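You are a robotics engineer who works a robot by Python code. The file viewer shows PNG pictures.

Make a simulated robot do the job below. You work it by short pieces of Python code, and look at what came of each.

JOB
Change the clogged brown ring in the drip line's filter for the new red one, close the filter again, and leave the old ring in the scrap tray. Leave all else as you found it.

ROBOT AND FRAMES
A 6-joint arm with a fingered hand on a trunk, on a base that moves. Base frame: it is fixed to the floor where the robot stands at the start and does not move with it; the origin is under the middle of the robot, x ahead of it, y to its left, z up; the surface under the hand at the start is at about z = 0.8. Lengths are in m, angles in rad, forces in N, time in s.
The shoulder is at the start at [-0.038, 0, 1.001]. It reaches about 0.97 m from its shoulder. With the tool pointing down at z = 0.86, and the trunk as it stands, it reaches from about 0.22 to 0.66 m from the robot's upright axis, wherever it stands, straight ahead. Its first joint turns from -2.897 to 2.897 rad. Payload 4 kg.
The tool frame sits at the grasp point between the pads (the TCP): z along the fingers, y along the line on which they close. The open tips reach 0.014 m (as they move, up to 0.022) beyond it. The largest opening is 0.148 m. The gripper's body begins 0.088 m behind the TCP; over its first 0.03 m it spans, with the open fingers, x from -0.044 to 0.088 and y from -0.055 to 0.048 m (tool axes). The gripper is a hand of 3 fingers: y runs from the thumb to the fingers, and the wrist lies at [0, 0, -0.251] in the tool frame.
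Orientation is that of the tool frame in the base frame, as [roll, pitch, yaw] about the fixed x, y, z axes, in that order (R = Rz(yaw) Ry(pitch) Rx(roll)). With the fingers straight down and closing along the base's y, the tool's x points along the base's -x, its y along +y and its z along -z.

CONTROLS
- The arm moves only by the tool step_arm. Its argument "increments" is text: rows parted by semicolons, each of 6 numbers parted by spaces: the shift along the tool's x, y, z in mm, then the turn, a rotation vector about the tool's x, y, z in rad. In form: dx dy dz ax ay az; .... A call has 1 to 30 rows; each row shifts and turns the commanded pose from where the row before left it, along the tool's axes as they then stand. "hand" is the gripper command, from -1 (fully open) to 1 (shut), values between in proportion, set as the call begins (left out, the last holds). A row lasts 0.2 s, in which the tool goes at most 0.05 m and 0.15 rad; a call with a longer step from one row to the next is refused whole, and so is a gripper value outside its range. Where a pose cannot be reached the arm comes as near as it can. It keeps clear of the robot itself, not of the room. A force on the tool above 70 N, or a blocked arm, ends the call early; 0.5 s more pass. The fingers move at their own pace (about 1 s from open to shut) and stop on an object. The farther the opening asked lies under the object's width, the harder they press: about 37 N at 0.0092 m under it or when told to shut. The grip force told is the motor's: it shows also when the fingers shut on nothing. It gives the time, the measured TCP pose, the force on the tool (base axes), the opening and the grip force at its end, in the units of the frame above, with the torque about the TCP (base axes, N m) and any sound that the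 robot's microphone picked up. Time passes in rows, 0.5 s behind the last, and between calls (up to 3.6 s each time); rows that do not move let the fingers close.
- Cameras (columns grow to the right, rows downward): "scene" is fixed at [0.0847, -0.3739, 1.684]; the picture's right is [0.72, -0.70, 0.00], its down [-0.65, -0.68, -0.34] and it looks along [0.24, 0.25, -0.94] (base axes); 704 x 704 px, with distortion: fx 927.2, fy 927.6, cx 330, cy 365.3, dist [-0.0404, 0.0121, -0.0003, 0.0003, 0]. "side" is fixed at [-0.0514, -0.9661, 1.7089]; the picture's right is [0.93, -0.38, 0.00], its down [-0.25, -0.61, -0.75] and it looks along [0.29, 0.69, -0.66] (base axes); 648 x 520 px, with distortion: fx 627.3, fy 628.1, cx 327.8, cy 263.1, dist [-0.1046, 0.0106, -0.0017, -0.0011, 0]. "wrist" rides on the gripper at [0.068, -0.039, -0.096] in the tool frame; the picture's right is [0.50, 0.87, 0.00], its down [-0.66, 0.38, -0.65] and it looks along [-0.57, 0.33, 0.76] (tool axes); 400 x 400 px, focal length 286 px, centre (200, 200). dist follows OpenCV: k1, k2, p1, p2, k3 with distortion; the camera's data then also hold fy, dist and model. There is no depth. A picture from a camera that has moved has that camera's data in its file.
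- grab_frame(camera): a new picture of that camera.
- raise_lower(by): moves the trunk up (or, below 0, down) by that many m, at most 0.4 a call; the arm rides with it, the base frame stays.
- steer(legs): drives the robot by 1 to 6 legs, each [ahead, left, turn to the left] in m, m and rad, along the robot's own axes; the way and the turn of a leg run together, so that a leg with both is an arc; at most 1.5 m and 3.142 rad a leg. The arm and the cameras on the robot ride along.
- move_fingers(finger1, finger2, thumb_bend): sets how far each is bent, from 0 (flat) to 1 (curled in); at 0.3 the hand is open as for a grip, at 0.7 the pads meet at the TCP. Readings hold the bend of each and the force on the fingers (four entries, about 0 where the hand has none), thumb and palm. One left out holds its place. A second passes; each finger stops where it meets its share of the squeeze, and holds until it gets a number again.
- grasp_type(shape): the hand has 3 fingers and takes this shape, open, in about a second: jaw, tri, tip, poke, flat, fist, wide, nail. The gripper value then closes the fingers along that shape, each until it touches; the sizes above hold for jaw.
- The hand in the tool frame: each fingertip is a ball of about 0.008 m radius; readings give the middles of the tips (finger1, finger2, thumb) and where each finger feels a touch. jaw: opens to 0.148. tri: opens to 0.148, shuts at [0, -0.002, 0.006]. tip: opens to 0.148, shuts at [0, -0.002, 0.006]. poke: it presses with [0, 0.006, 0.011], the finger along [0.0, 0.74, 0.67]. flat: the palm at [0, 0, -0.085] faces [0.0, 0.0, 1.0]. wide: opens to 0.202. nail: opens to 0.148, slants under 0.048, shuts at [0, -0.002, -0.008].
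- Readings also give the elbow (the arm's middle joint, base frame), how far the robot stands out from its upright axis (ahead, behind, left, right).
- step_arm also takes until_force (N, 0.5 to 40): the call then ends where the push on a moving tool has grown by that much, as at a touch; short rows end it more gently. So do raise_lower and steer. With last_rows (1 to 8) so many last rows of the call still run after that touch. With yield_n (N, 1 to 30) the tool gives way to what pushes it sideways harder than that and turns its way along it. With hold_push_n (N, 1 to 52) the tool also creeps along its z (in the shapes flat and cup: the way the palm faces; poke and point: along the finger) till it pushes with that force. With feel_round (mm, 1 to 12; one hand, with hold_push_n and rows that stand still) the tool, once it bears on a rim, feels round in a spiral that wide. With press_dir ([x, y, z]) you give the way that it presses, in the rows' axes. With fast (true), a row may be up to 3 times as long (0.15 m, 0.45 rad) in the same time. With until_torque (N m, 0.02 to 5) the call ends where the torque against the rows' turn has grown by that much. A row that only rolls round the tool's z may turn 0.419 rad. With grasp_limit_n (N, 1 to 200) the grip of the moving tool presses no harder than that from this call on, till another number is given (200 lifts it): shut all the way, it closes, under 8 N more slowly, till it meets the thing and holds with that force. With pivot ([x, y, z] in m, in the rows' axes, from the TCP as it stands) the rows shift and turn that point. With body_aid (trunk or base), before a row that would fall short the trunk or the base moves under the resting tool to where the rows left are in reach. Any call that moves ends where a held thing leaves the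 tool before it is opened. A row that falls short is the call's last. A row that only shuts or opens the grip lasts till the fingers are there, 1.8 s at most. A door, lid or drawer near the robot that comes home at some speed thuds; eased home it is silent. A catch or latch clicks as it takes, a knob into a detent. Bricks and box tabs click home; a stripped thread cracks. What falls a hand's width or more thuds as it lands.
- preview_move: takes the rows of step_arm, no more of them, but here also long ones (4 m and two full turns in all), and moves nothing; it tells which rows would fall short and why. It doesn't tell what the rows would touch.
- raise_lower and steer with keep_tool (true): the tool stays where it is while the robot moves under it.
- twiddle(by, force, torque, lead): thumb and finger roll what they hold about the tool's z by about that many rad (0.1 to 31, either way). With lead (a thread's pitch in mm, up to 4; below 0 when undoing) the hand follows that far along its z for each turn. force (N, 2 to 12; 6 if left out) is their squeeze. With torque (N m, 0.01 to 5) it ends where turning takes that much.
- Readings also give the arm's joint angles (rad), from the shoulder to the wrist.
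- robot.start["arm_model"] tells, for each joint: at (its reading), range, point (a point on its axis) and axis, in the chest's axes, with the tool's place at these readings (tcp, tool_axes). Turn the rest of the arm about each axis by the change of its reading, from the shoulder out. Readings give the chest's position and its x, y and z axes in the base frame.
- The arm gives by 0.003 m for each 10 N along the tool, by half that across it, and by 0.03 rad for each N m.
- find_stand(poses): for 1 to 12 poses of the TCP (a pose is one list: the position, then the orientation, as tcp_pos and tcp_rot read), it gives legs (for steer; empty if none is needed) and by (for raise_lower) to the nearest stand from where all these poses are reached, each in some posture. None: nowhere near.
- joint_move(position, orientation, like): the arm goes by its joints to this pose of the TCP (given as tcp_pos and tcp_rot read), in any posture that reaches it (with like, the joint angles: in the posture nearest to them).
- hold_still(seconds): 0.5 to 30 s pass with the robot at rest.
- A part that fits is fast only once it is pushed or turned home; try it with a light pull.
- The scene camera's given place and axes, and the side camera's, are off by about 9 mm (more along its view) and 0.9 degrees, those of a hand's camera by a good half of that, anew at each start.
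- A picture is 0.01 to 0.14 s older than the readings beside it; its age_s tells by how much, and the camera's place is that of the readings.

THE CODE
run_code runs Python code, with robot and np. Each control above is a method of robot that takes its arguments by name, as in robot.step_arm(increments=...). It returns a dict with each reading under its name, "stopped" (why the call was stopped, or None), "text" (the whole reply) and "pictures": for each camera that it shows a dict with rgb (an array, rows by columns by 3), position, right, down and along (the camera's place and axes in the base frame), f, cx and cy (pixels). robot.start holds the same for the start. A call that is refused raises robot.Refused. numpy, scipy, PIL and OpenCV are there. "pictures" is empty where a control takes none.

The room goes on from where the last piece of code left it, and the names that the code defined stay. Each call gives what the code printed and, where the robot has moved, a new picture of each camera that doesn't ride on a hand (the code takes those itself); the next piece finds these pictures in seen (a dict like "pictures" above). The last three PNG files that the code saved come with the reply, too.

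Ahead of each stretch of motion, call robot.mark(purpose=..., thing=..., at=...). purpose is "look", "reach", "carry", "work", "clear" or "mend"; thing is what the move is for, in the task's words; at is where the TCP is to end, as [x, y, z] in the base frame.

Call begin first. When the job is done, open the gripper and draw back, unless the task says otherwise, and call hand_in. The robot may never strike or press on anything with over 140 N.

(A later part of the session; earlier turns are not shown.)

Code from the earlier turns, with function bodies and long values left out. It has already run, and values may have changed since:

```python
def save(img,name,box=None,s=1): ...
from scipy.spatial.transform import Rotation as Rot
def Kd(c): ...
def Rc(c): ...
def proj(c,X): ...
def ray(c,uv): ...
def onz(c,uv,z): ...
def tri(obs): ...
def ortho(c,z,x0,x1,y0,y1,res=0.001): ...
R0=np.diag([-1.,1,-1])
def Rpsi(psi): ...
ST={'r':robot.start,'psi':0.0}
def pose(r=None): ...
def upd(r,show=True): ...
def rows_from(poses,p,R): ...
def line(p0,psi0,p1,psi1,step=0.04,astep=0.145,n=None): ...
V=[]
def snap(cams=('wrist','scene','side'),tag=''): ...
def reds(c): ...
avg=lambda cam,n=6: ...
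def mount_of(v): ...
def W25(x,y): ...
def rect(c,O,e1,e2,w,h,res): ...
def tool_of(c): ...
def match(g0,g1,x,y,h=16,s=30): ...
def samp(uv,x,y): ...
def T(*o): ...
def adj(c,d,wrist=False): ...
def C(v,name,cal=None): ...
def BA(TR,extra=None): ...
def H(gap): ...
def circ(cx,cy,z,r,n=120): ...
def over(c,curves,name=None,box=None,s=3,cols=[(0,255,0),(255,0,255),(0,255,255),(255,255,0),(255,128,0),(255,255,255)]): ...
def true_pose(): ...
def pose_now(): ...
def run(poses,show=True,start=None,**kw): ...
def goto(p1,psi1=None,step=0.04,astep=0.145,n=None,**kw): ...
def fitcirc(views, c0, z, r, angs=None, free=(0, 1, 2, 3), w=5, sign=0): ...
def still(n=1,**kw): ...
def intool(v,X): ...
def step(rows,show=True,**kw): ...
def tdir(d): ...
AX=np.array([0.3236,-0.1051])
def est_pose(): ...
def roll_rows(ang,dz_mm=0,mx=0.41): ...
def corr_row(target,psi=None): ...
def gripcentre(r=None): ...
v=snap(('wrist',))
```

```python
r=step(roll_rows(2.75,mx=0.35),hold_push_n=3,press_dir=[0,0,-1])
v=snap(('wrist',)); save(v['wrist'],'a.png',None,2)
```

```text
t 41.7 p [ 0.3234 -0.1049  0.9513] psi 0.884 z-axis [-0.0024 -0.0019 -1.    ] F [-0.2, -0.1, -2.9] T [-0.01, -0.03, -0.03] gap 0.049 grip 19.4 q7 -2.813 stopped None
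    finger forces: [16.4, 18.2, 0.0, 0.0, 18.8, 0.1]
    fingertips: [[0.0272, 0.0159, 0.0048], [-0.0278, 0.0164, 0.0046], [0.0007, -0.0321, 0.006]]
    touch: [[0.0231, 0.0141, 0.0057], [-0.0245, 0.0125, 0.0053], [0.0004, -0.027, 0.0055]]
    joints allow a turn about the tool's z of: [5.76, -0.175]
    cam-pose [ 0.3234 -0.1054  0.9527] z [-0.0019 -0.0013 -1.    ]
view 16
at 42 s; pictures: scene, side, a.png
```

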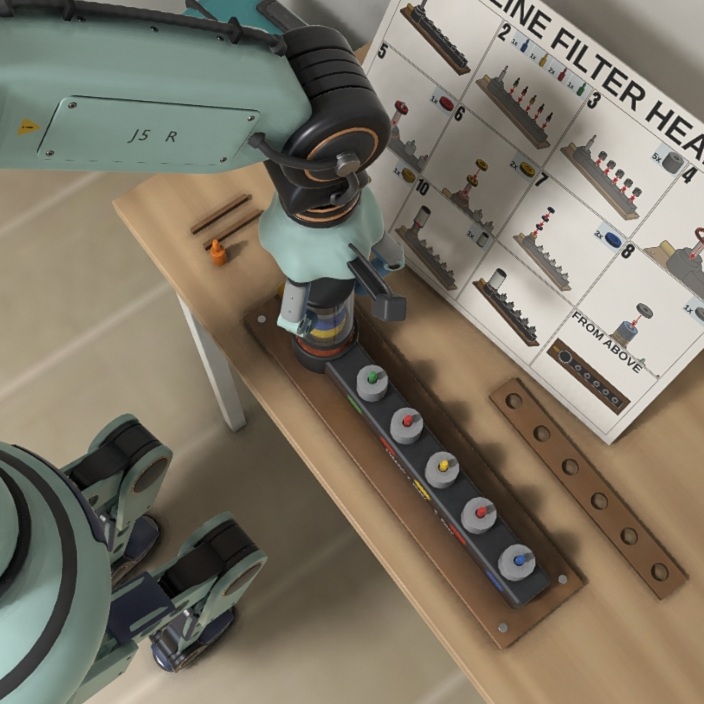

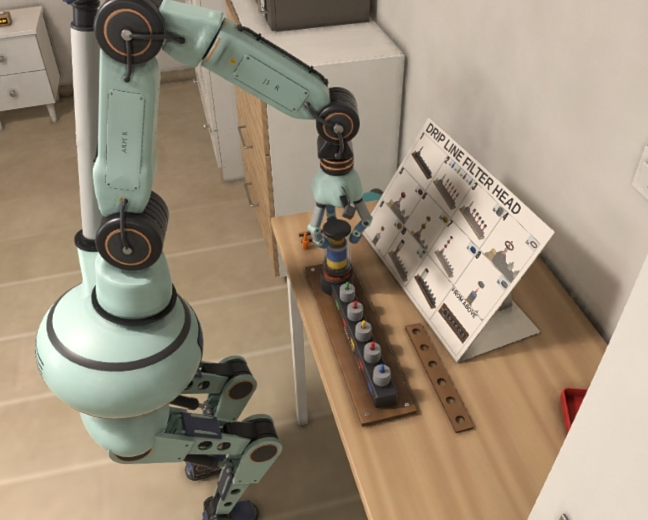

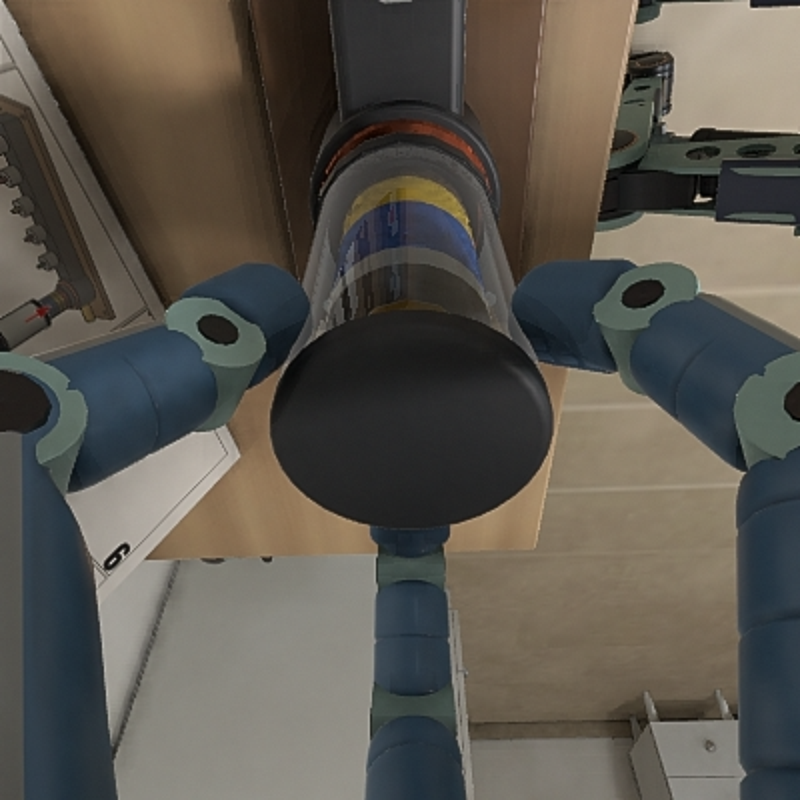

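```python
v=snap()
a=dict(v['side']); a['rgb']=avg('side'); b=dict(v['scene']); b['rgb']=avg('scene')
save(np.hstack([over(V[1]['side'],[],box=(305,205,370,305),s=8),over(a,[],box=(305,205,370,305),s=8)]),'a.png')
save(np.hstack([over(V[1]['scene'],[],box=(280,240,370,380),s=6),over(b,[],box=(280,240,370,380),s=6)]),'b.png')
for i in [4,5,9,10,12,14,16]:
    x,e,n=fitcirc([C(V[i],'wrist')],AX,0.958+0.0007*(i-4),0.0276,free=(2,),angs=np.linspace(-1.2,1.2,30)); print(i,x,e,n)
```

```text
view 17
4 [ 0.3236 -0.1051  0.9595  0.0276] 0.3 28
5 [ 0.3236 -0.1051  0.9614  0.0276] 0.4 22
9 [ 0.3236 -0.1051  0.9626  0.0276] 0.33 28
10 [ 0.3236 -0.1051  0.9622  0.0276] 0.4 27
12 [ 0.3236 -0.1051  0.9664  0.0276] 0.69 14
14 [ 0.3236 -0.1051  0.9654  0.0276] 0.25 29
16 [ 0.3236 -0.1051  0.9685  0.0276] 0.23 30
at 42 s; pictures: a.png, b.png
```

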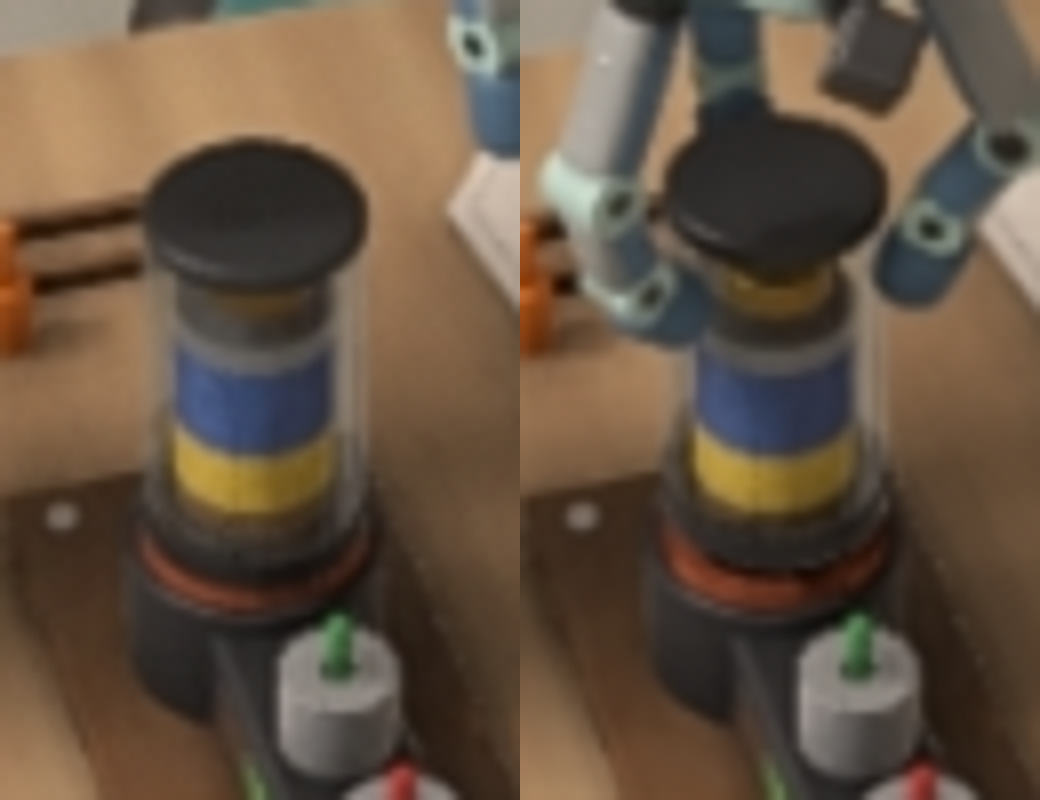

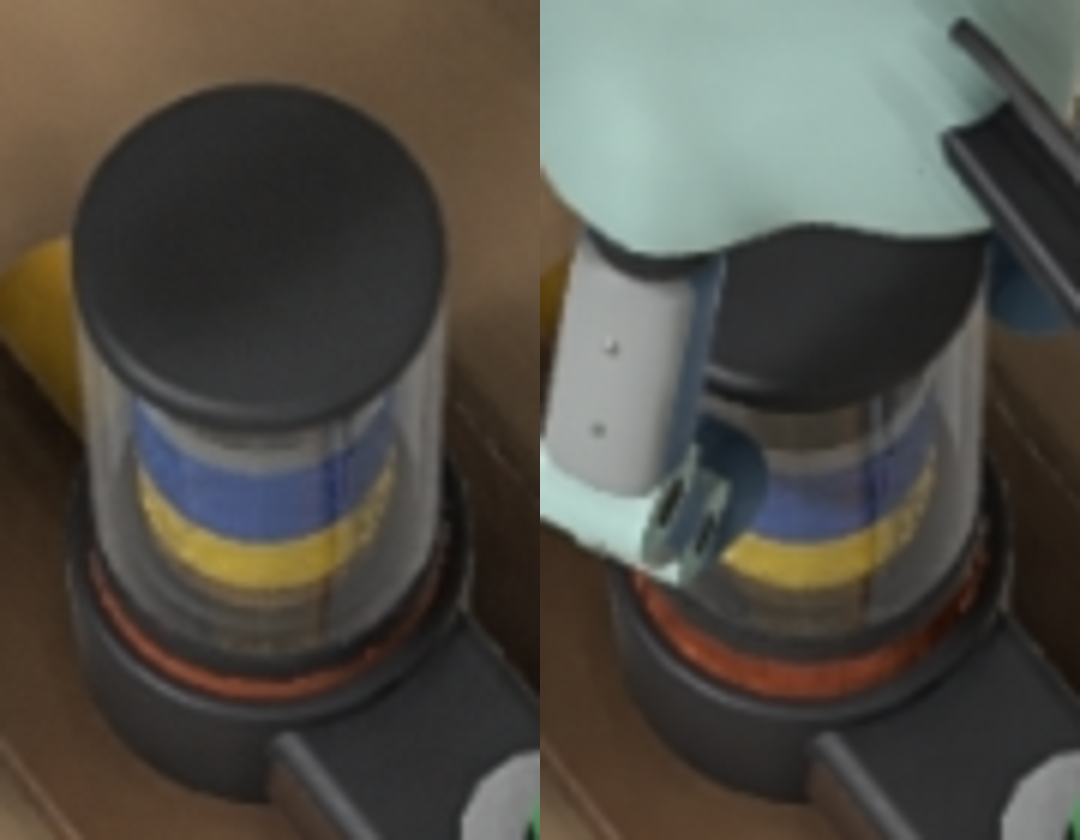

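```python
robot.mark(purpose='reach',thing='filter bowl',at=[AX[0],AX[1],0.952])
r=step([[0]*6]+roll_rows(-5.55),hand=H(0.072))
robot.mark(purpose='work',thing='filter bowl',at=[AX[0],AX[1],0.956])
still(1,hand=1,grasp_limit_n=20); print(gripcentre())
v=snap(('wrist',)); z0=est_pose()[0][2]
r=step(roll_rows(2.8,mx=0.35),hold_push_n=3,press_dir=[0,0,-1])
print('rise',est_pose()[0][2]-z0)
v=snap(('wrist',)); save(v['wrist'],'a.png',None,2)
```

```text
t 46.0 p [ 0.3232 -0.1047  0.9516] psi -4.676 z-axis [ 0.0036  0.0011 -1.    ] F [0.2, -0.2, 0.0] T [-0.01, 0.0, 0.01] gap 0.0719 grip 0.1 q7 2.742 stopped None
    finger forces: [0.1, 0.0, 0.0, 0.1, 0.0, 0.0]
    fingertips: [[0.0384, 0.0217, 0.0053], [-0.0382, 0.0218, 0.0059], [0.0002, -0.0438, 0.0064]]
    joints allow a turn about the tool's z of: [0.175, -5.76]
    cam-pose [ 0.3229 -0.1058  0.9521] z [ 0.0031  0.0004 -1.    ]
t 47.6 p [ 0.3236 -0.1045  0.9513] psi -4.673 z-axis [ 0.0016  0.0011 -1.    ] F [1.5, -2.3, 0.5] T [0.0, -0.06, -0.04] gap 0.0477 grip 20.1 q7 2.738 stopped None
    mean force: [0.47, -0.55, -0.05]
    finger forces: [16.9, 16.4, 0.0, 0.0, 19.1, 0.0]
    fingertips: [[0.0275, 0.0159, 0.0041], [-0.0266, 0.0159, 0.0056], [-0.0002, -0.0319, 0.006]]
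    touch: [[0.0231, 0.0139, 0.005], [-0.0237, 0.014, 0.0062], [-0.0003, -0.0272, 0.0066]]
    joints allow a turn about the tool's z of: [0.175, -5.76]
    true [ 0.3245 -0.105   0.9523] z [ 0.0017  0.0001 -1.    ]
(array([ 0.0004, -0.0003]), np.float64(0.0315502))
view 18
t 49.7 p [ 0.3227 -0.1053  0.9534] psi -1.871 z-axis [ 0.0018  0.0005 -1.    ] F [-1.4, -0.4, -1.8] T [0.02, 0.03, 0.02] gap 0.0473 grip 19.8 q7 -0.063 stopped None
    finger forces: [17.9, 17.5, 0.0, 0.0, 19.9, 0.0]
    fingertips: [[0.0275, 0.0159, 0.0041], [-0.0266, 0.0159, 0.0056], [0.0002, -0.0304, 0.0062]]
    touch: [[0.0232, 0.013, 0.005], [-0.0229, 0.0138, 0.0058], [0.0001, -0.0266, 0.0058]]
    joints allow a turn about the tool's z of: [2.967, -2.967]
    cam-pose [ 0.3226 -0.1048  0.9545] z [ 0.003   0.0014 -1.    ]
rise 0.002154528421263624
view 19
at 50 s; pictures: scene, side, a.png
```

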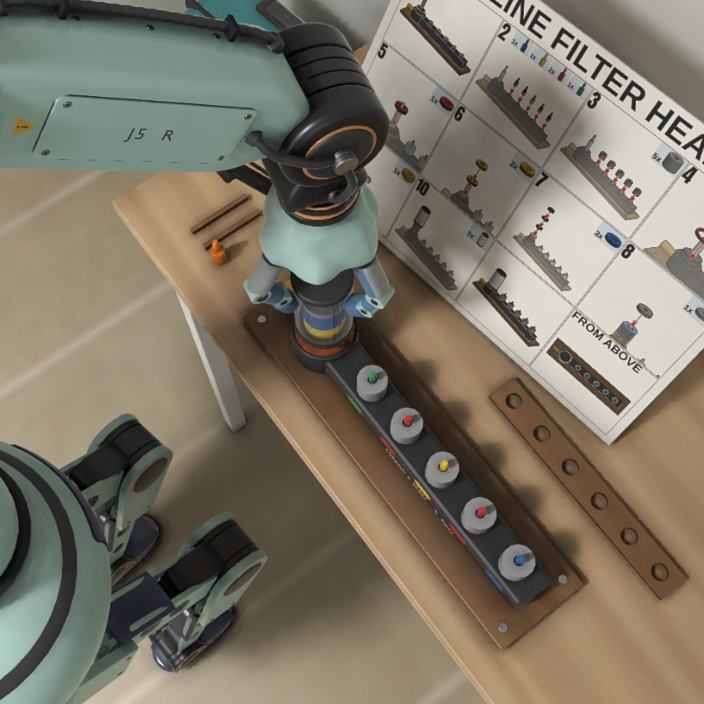

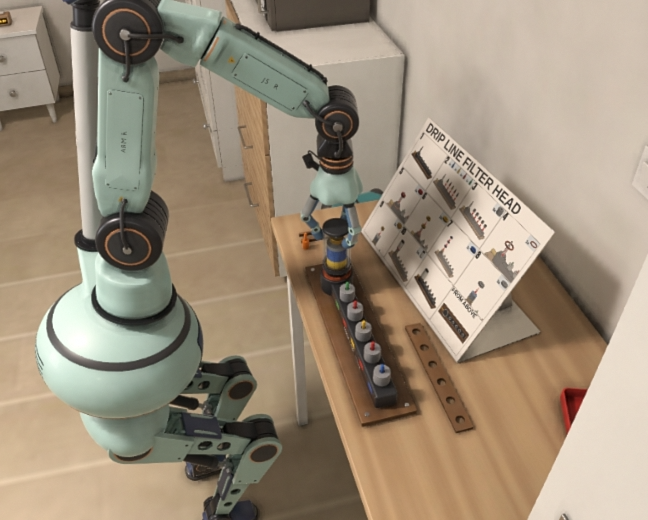

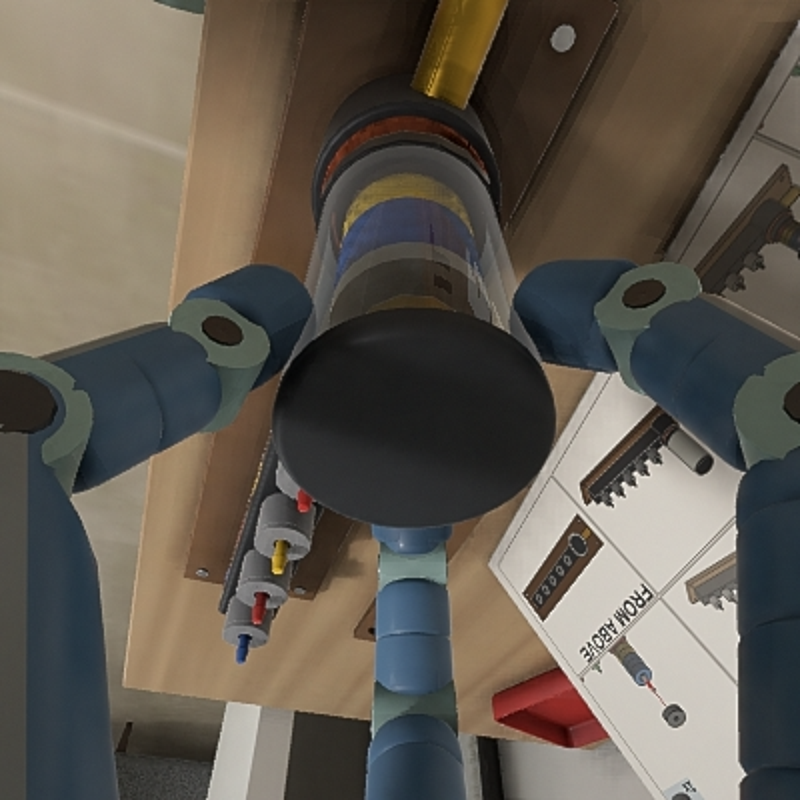

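```python
ZB_FREE=est_pose()[0][2]
r=step([[0,0,-3,0,0,0]]*4,until_force=4)
v=snap(('wrist',)); save(v['wrist'],'a.png',None,2)
```

```text
t 51.0 p [ 0.3229 -0.1045  0.9661] psi -1.873 z-axis [ 0.0009 -0.0024 -1.    ] F [0.6, 0.0, -1.1] T [-0.02, 0.03, 0.02] gap 0.0473 grip 19.9 q7 -0.058 stopped None
    finger forces: [18.0, 17.4, 0.1, 0.1, 20.0, 0.0]
    fingertips: [[0.0275, 0.0159, 0.0041], [-0.0266, 0.0159, 0.0056], [0.0002, -0.0304, 0.0062]]
    touch: [[0.0229, 0.0128, 0.0051], [-0.0228, 0.0134, 0.0057], [0.0001, -0.0261, 0.0062]]
    joints allow a turn about the tool's z of: [2.967, -2.967]
    cam-pose [ 0.3242 -0.1043  0.9664] z [ 0.0036 -0.0001 -1.    ]
view 20
at 51 s; pictures: scene, side, a.png
```

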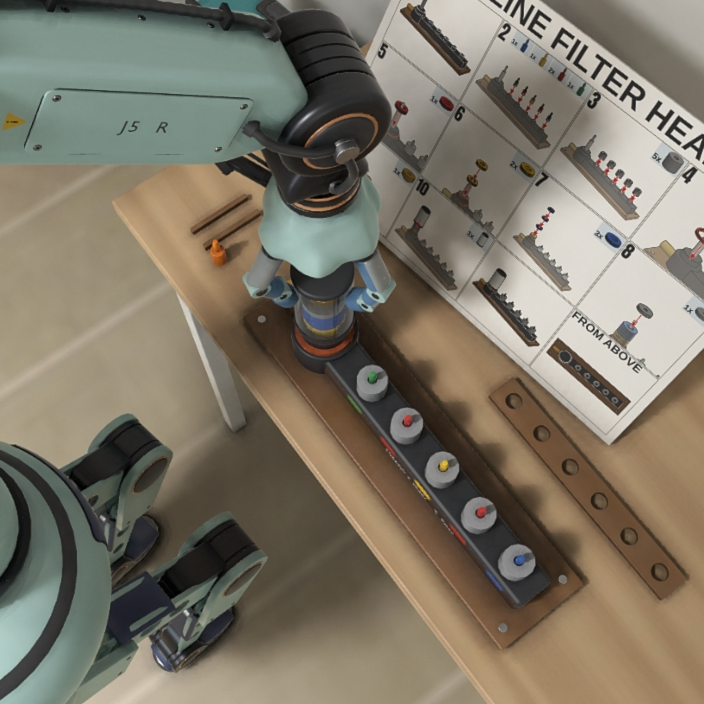

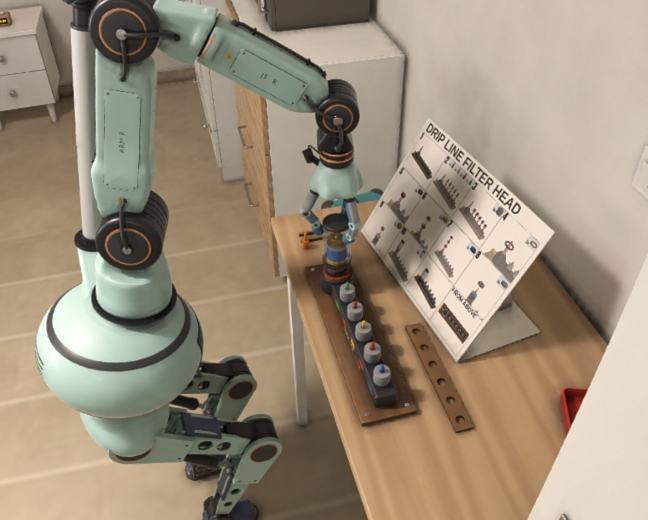

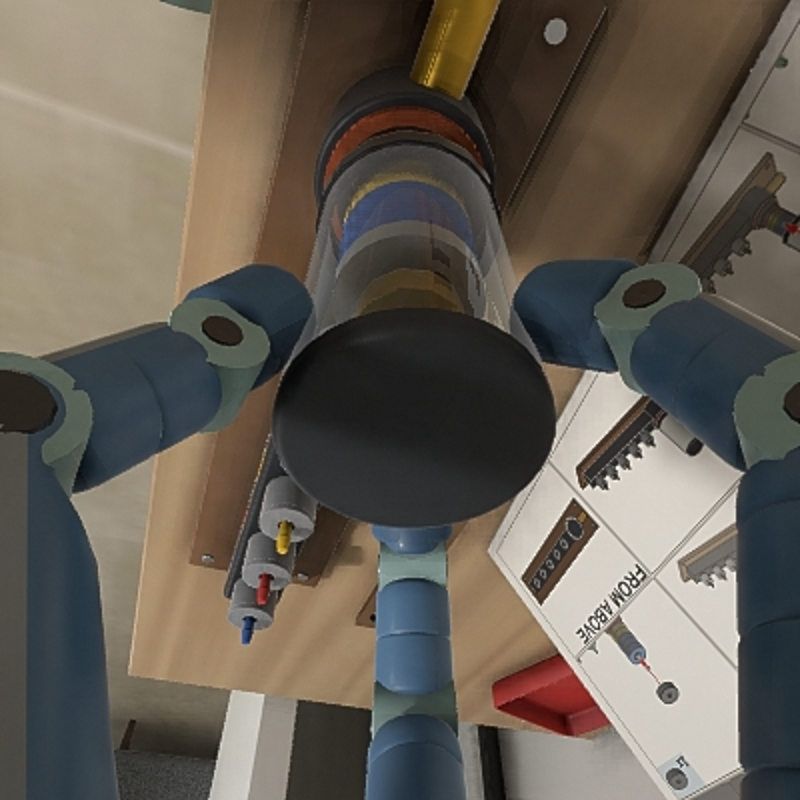

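```python
CMD={}
def yaw_of(R,near):
    M=R@R0.T; a=np.arctan2(M[1,0],M[0,0]); return a+2*np.pi*np.round((near-a)/(2*np.pi))
def resync():
    p,R=est_pose(); CMD['p']=p; CMD['R']=R; CMD['psi']=yaw_of(R,ST['psi'])
def go(poses,k=0.3,show=True,**kw):
    rows=rows_from(poses,CMD['p'],CMD['R']); assert len(rows)<=30,len(rows)
    r=upd(robot.step_arm(increments='; '.join(rows),**kw),show)
    p,R=est_pose(); pa,Ra=poses[-1]
    if r['stopped'] or 'hold_push_n' in kw or 'yield_n' in kw or np.linalg.norm(p-pa)>0.005:
        CMD['p']=p; CMD['R']=R
    else:
        CMD['p']=pa+k*(p-pa); CMD['R']=Rot.from_rotvec(k*Rot.from_matrix(R@Ra.T).as_rotvec()).as_matrix()@Ra
    CMD['psi']=yaw_of(CMD['R'],ST['psi'])
    if show: print('    est',p,'z',R[:,2],'aim',pa)
    return r
def path(wps,psi1=None,vmax=0.04,amax=0.012,blend=0.03,turn=(0,1),astep=0.14):
    # rounded polyline from the commanded pose, eased at both ends; the turn runs over a share of the way
    pts=[CMD['p']]+[np.array(w,float) for w in wps]; psi0=CMD['psi']; psi1=psi0 if psi1 is None else psi1
    dense=[pts[0]]
    for i in range(1,len(pts)-1):
        a,b,c=pts[i-1],pts[i],pts[i+1]; la,lc=np.linalg.norm(b-a),np.linalg.norm(c-b)
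        bl=blend[i-1] if np.ndim(blend) else blend
        d=min(bl,la*(0.5 if i>1 else 1),lc*(0.5 if i<len(pts)-2 else 1)); s,e=b+(a-b)*d/la,b+(c-b)*d/lc
        dense+=[(1-t)**2*s+2*t*(1-t)*b+t*t*e for t in np.linspace(0,1,12)]
    dense.append(pts[-1]); dense=np.array(dense); L=np.r_[0,np.cumsum(np.linalg.norm(np.diff(dense,axis=0),axis=1))]
    tot=max(L[-1],1e-9); vlim=vmax
    for n in range(1,31):
        k=np.arange(1,n+1); prof=np.minimum(np.minimum(k,n+1-k)*amax,vmax)
        if prof.sum()<tot and n<30: continue
        s=np.cumsum(prof)/prof.sum()
        u=np.clip((k/n-turn[0])/(turn[1]-turn[0]),0,1)
        if np.max(np.abs(np.diff(np.r_[0,u])))*abs(psi1-psi0)<=astep: break
    else: raise Exception('too long')
    return [(np.array([np.interp(x*tot,L,dense[:,j]) for j in range(3)]),Rpsi(psi0+(psi1-psi0)*y)) for x,y in zip(s,u)]
def xyz(a,z): return [a[0],a[1],z]
resync(); CMD['p'][:2]=(CMD['p'][:2]+AX)/2
BOWL=np.array([0.44,0.112])
robot.mark(purpose='carry',thing='filter bowl',at=xyz(BOWL,0.888))
ps=path([xyz(AX,1.09),xyz(BOWL,1.08),xyz(BOWL,1.03)],psi1=-0.96,blend=[0.03,0.05],turn=(0.3,1))
print(len(ps)); print(robot.preview_move(increments='; '.join(rows_from(ps,CMD['p'],CMD['R'])))['text'])
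go(ps)
v=snap(); save(v['wrist'],'a.png',None,2.5); save(v['side'],'b.png',(260,130,440,330),5); save(v['scene'],'c.png',(200,120,450,400),4)
```

```text
13
every row is in reach
fingertips at the last pose, as now bent (base frame): [[0.438, 0.143, 1.025], [0.468, 0.098, 1.024], [0.414, 0.094, 1.024]]
t 54.0 p [0.4402 0.1124 1.0307] psi -0.962 z-axis [-0.0036  0.0024 -1.    ] F [-0.1, 0.2, -1.1] T [-0.01, -0.01, 0.0] gap 0.0476 grip 19.6 q7 -0.339 stopped None
    finger forces: [18.4, 17.7, 0.0, 0.1, 20.9, 0.0]
    fingertips: [[0.0271, 0.0148, 0.005], [-0.0272, 0.0145, 0.0043], [0.0002, -0.0304, 0.0062]]
    touch: [[0.0229, 0.0139, 0.0048], [-0.023, 0.0131, 0.0049], [0.0003, -0.0271, 0.0059]]
    joints allow a turn about the tool's z of: [3.316, -2.618]
    est [0.4407 0.1125 1.0305] z [-0.0033  0.0032 -1.    ] aim [0.44  0.112 1.03 ]
view 21
at 54 s; pictures: scene, side, a.png, b.png, c.png
```

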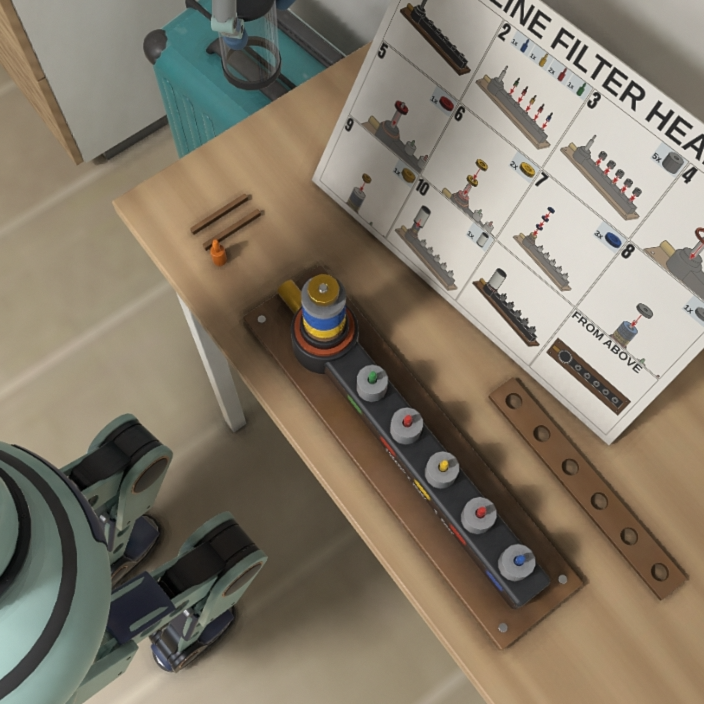

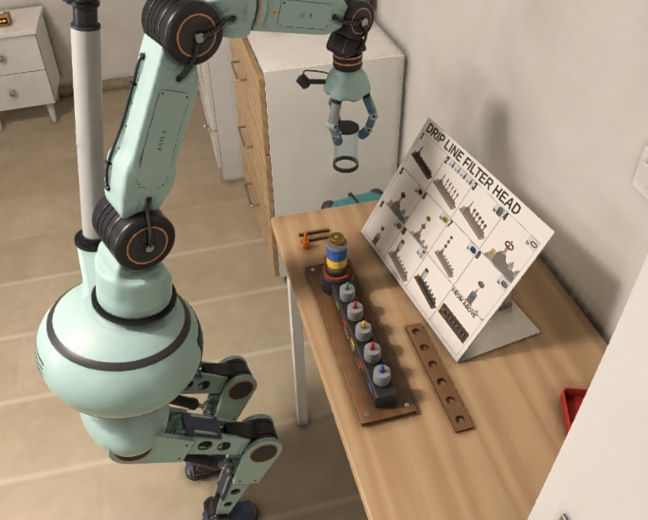

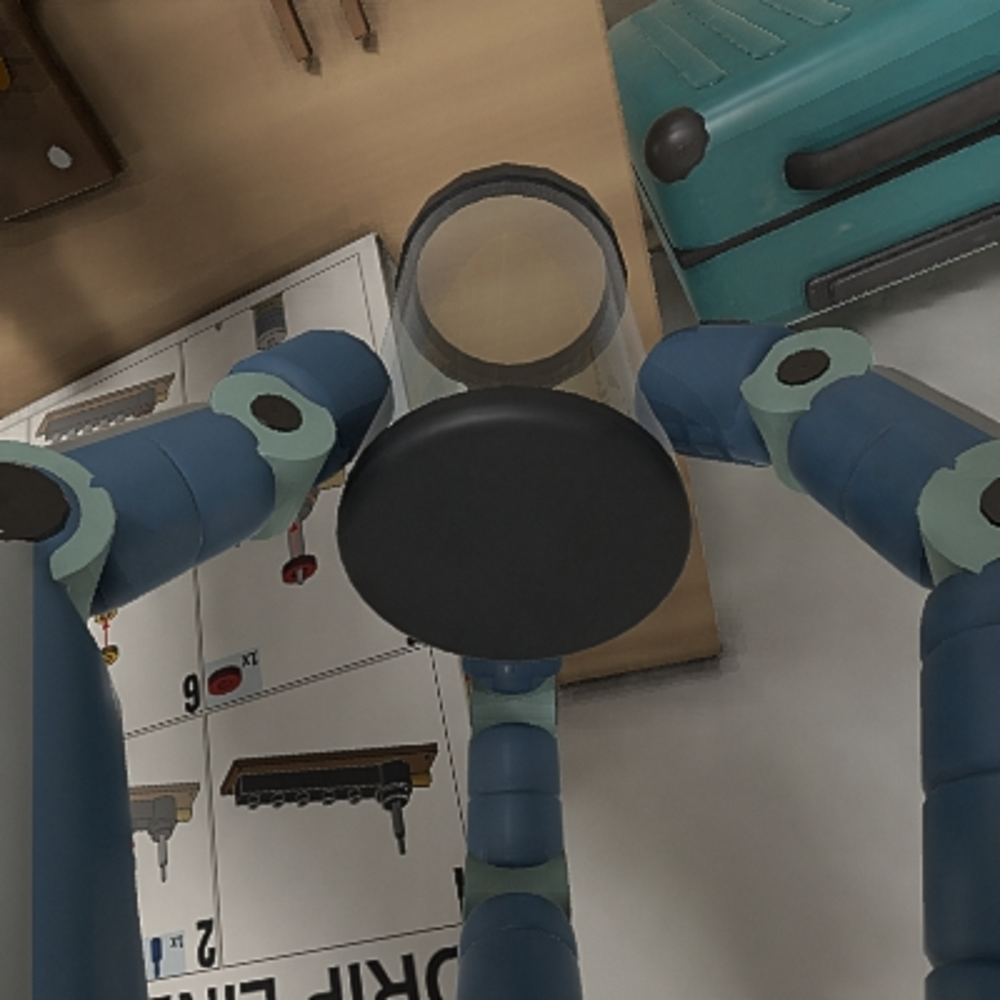

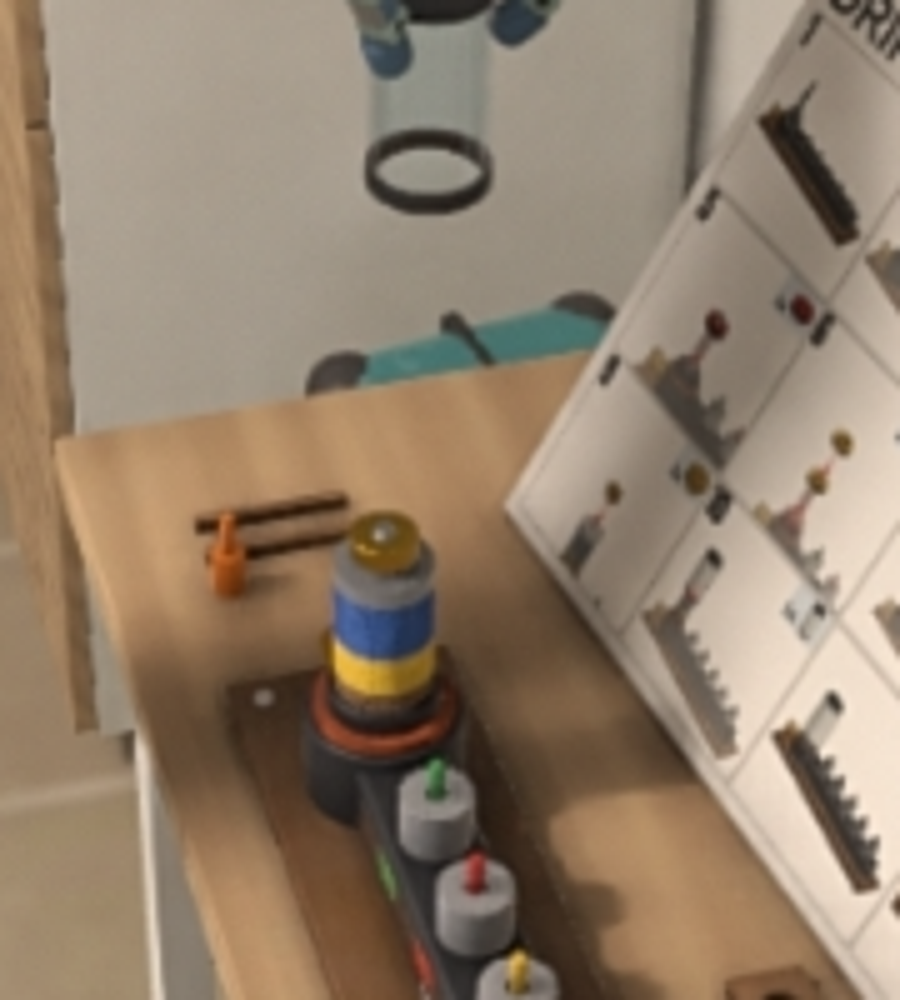

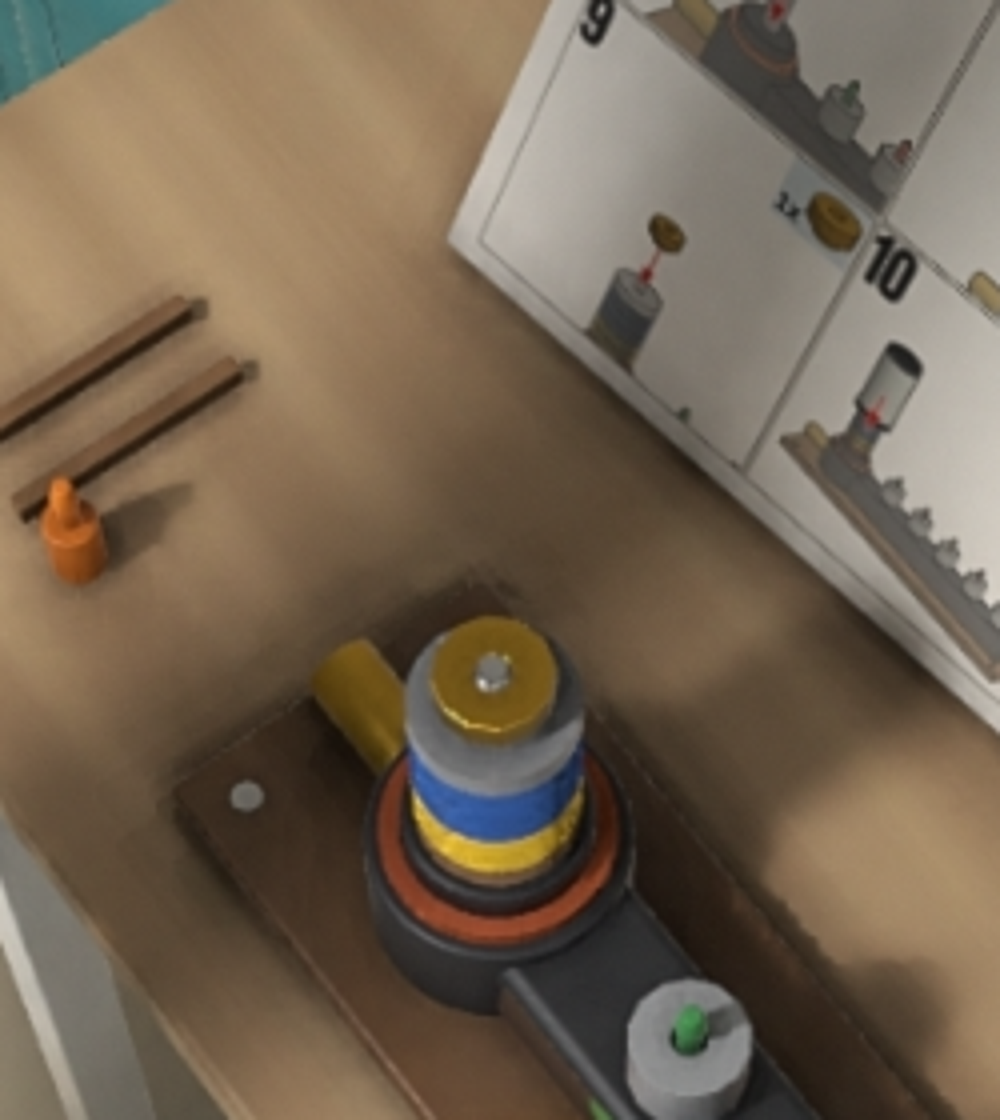

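```python
c=C(V[21],'wrist')
print('edge',onz(c,W25(601,0),0.801),onz(c,W25(720,655),0.801),'board corner',onz(c,W25(375,234),0.805),'rail ends',onz(c,W25(308,60),0.807),onz(c,W25(365,35),0.807))
p,R=tool_of(V[21]['wrist'])
cv=[circ(p[0],p[1],p[2]-0.087,0.029),circ(p[0],p[1],p[2]+0.0135,0.0276),circ(*BOWL,0.801,0.029)]
over(c,cv,'a.png',box=(100,0,300,280),s=4)
over(C(V[21],'side'),cv,'b.png',box=(300,100,400,240),s=7)
```

```text
edge [0.4149 0.1657 0.801 ] [0.8284 0.1133 0.801 ] board corner [0.4538 0.0449 0.805 ] rail ends [0.3852 0.0568 0.807 ] [0.3873 0.0809 0.807 ]
at 54 s; pictures: a.png, b.png
```

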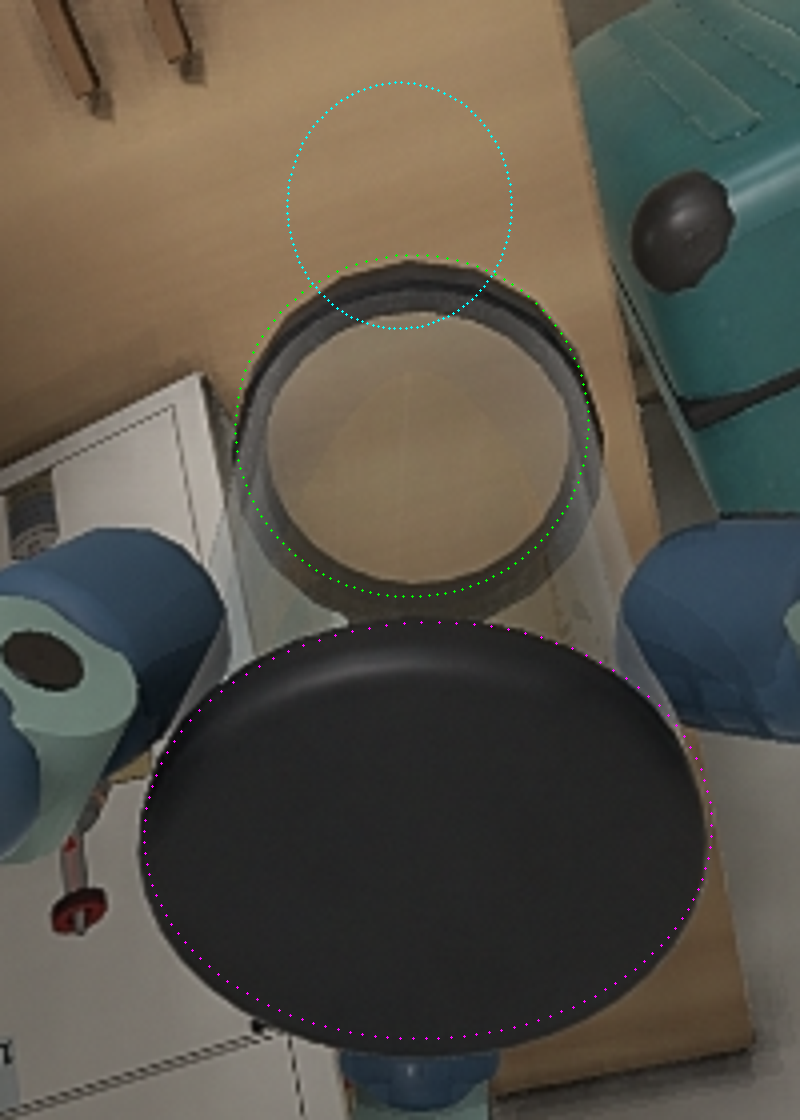

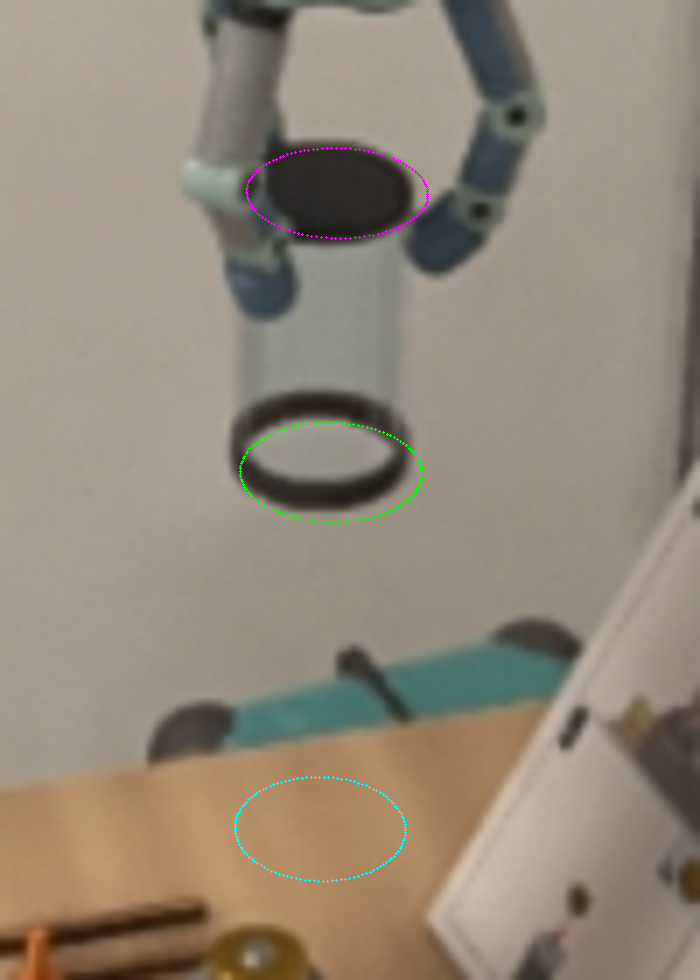

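```python
go(path([xyz(BOWL,0.897)]))
def down(z,f=3,st=0.003,xy=None,**kw):
    p=CMD['p'].copy(); xy=p[:2] if xy is None else xy; n=int(np.ceil(abs(p[2]-z)/st))
    r=go(line(p,CMD['psi'],xyz(xy,z),CMD['psi'],n=n),until_force=f,**kw)
    if r['stopped']: CMD['p'][:2]=0.6*np.array(xy)+0.4*CMD['p'][:2]
    return r
r=down(0.876,3)
v=snap(); save(v['wrist'],'a.png',None,2.5)
```

```text
t 55.6 p [0.439  0.1123 0.8971] psi -0.963 z-axis [-0.0045  0.0054 -1.    ] F [0.6, -0.2, 0.1] T [-0.01, 0.01, 0.02] gap 0.0479 grip 20.2 q7 -0.335 stopped None
    finger forces: [18.3, 17.6, 0.0, 0.1, 20.8, 0.1]
    fingertips: [[0.0271, 0.0148, 0.005], [-0.0272, 0.0145, 0.0043], [0.0002, -0.0304, 0.0062]]
    touch: [[0.0238, 0.0127, 0.0049], [-0.0228, 0.0125, 0.0047], [0.0001, -0.0271, 0.0062]]
    joints allow a turn about the tool's z of: [3.316, -2.618]
    est [0.4392 0.1117 0.8967] z [-0.0037  0.0043 -1.    ] aim [0.44  0.112 0.897]
t 57.2 p [0.4408 0.112  0.8863] psi -0.963 z-axis [-0.0027  0.0067 -1.    ] F [0.2, 0.1, 0.9] T [-0.04, 0.01, 0.01] gap 0.048 grip 20.4 q7 -0.335 stopped stopped in row 5: the force on the tool changed by as much as was asked; the commanded pose now lies on the row's line, as far along as the tool got
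    finger forces: [18.9, 18.3, 0.0, 0.1, 21.1, 0.0]
    fingertips: [[0.0271, 0.0148, 0.005], [-0.0272, 0.0145, 0.0043], [0.0005, -0.0319, 0.0057]]
    touch: [[0.0235, 0.013, 0.0056], [-0.0223, 0.0127, 0.0049], [-0.0002, -0.0265, 0.0061]]
    joints allow a turn about the tool's z of: [3.316, -2.618]
    stopped in row 5: the force on the tool changed by as much as was asked; the commanded pose now lies on the row's line, as far along as the tool got
    est [0.4404 0.112  0.8867] z [-0.0026  0.0051 -1.    ] aim [0.4398 0.1119 0.876 ]
view 22
at 57 s; pictures: scene, side, a.png
```

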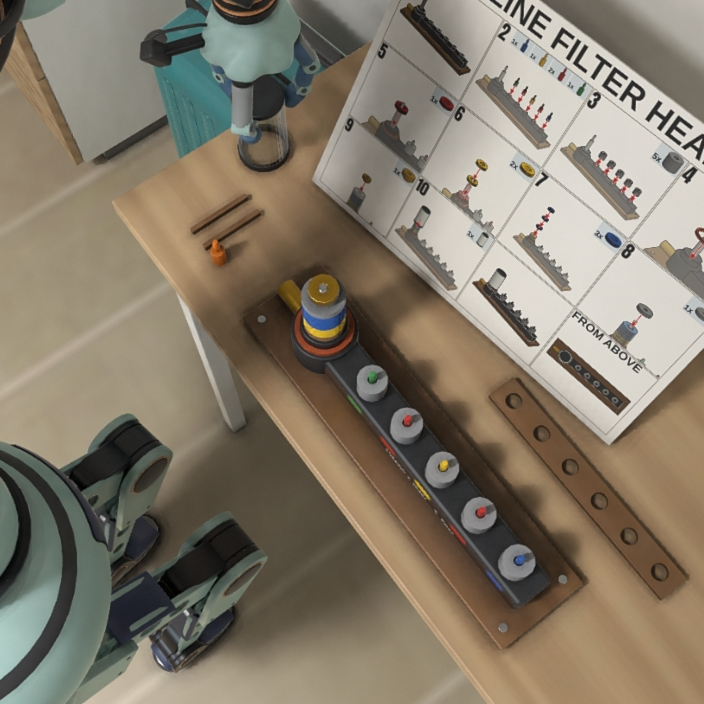

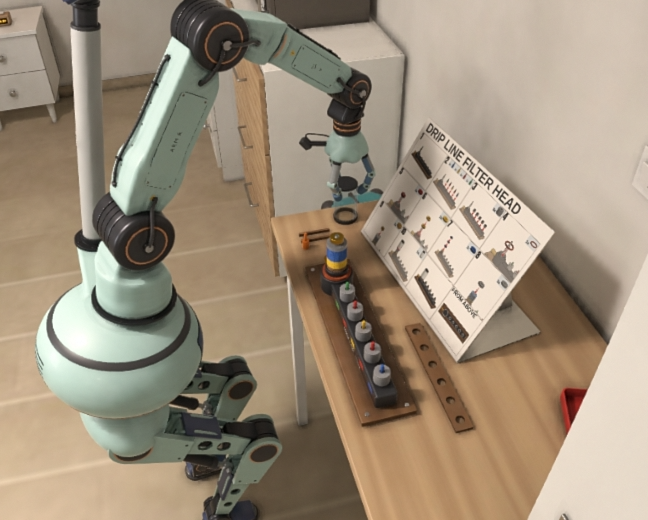

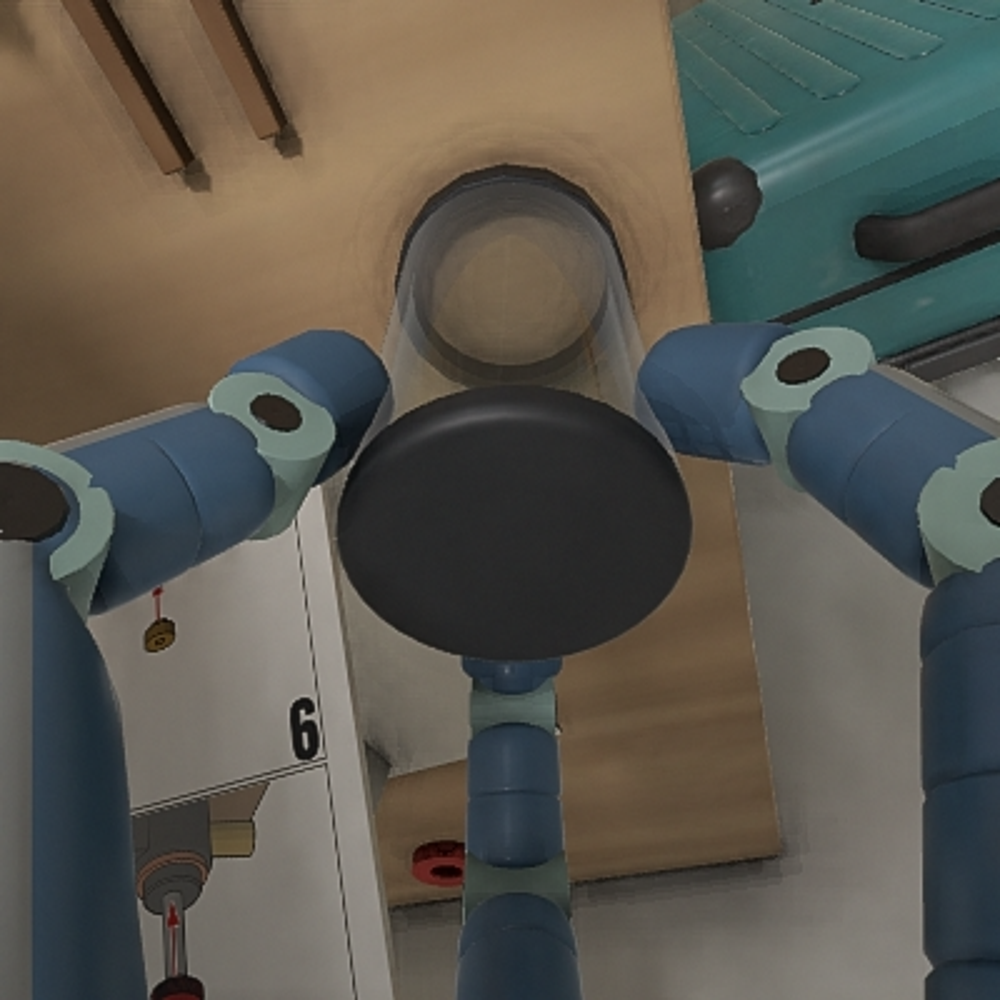

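```python
ZBOWL_TAB=CMD['p'][2]; print('ring',onz(C(V[22],'wrist'),W25(448,871),0.81))
robot.mark(purpose='clear',thing='filter bowl',at=xyz(BOWL,0.95))
step([[0]*6]*2,hand=H(0.075),show=False)
go(path([xyz(BOWL+[0,0.004],0.945)],psi1=-1.2,turn=(0.3,1)))
v=snap(); save(v['wrist'],'a.png',None,2.5)
```

```text
ring [ 0.7438 -0.0623  0.81  ]
t 59.7 p [0.4381 0.1155 0.9444] psi -1.200 z-axis [-0.0001 -0.0097 -1.    ] F [0.3, -0.8, 0.4] T [0.01, 0.02, 0.0] gap 0.0746 grip 0.0 q7 -0.075 stopped None
    finger forces: [0.0, 0.0, 0.0, 0.1, 0.1, 0.1]
    fingertips: [[0.0394, 0.0237, 0.0065], [-0.039, 0.023, 0.0055], [0.0005, -0.0448, 0.0061]]
    joints allow a turn about the tool's z of: [2.967, -2.793]
    est [0.4386 0.1157 0.9447] z [ 0.0002 -0.0097 -1.    ] aim [0.44  0.116 0.945]
view 23
at 60 s; pictures: scene, side, a.png
```

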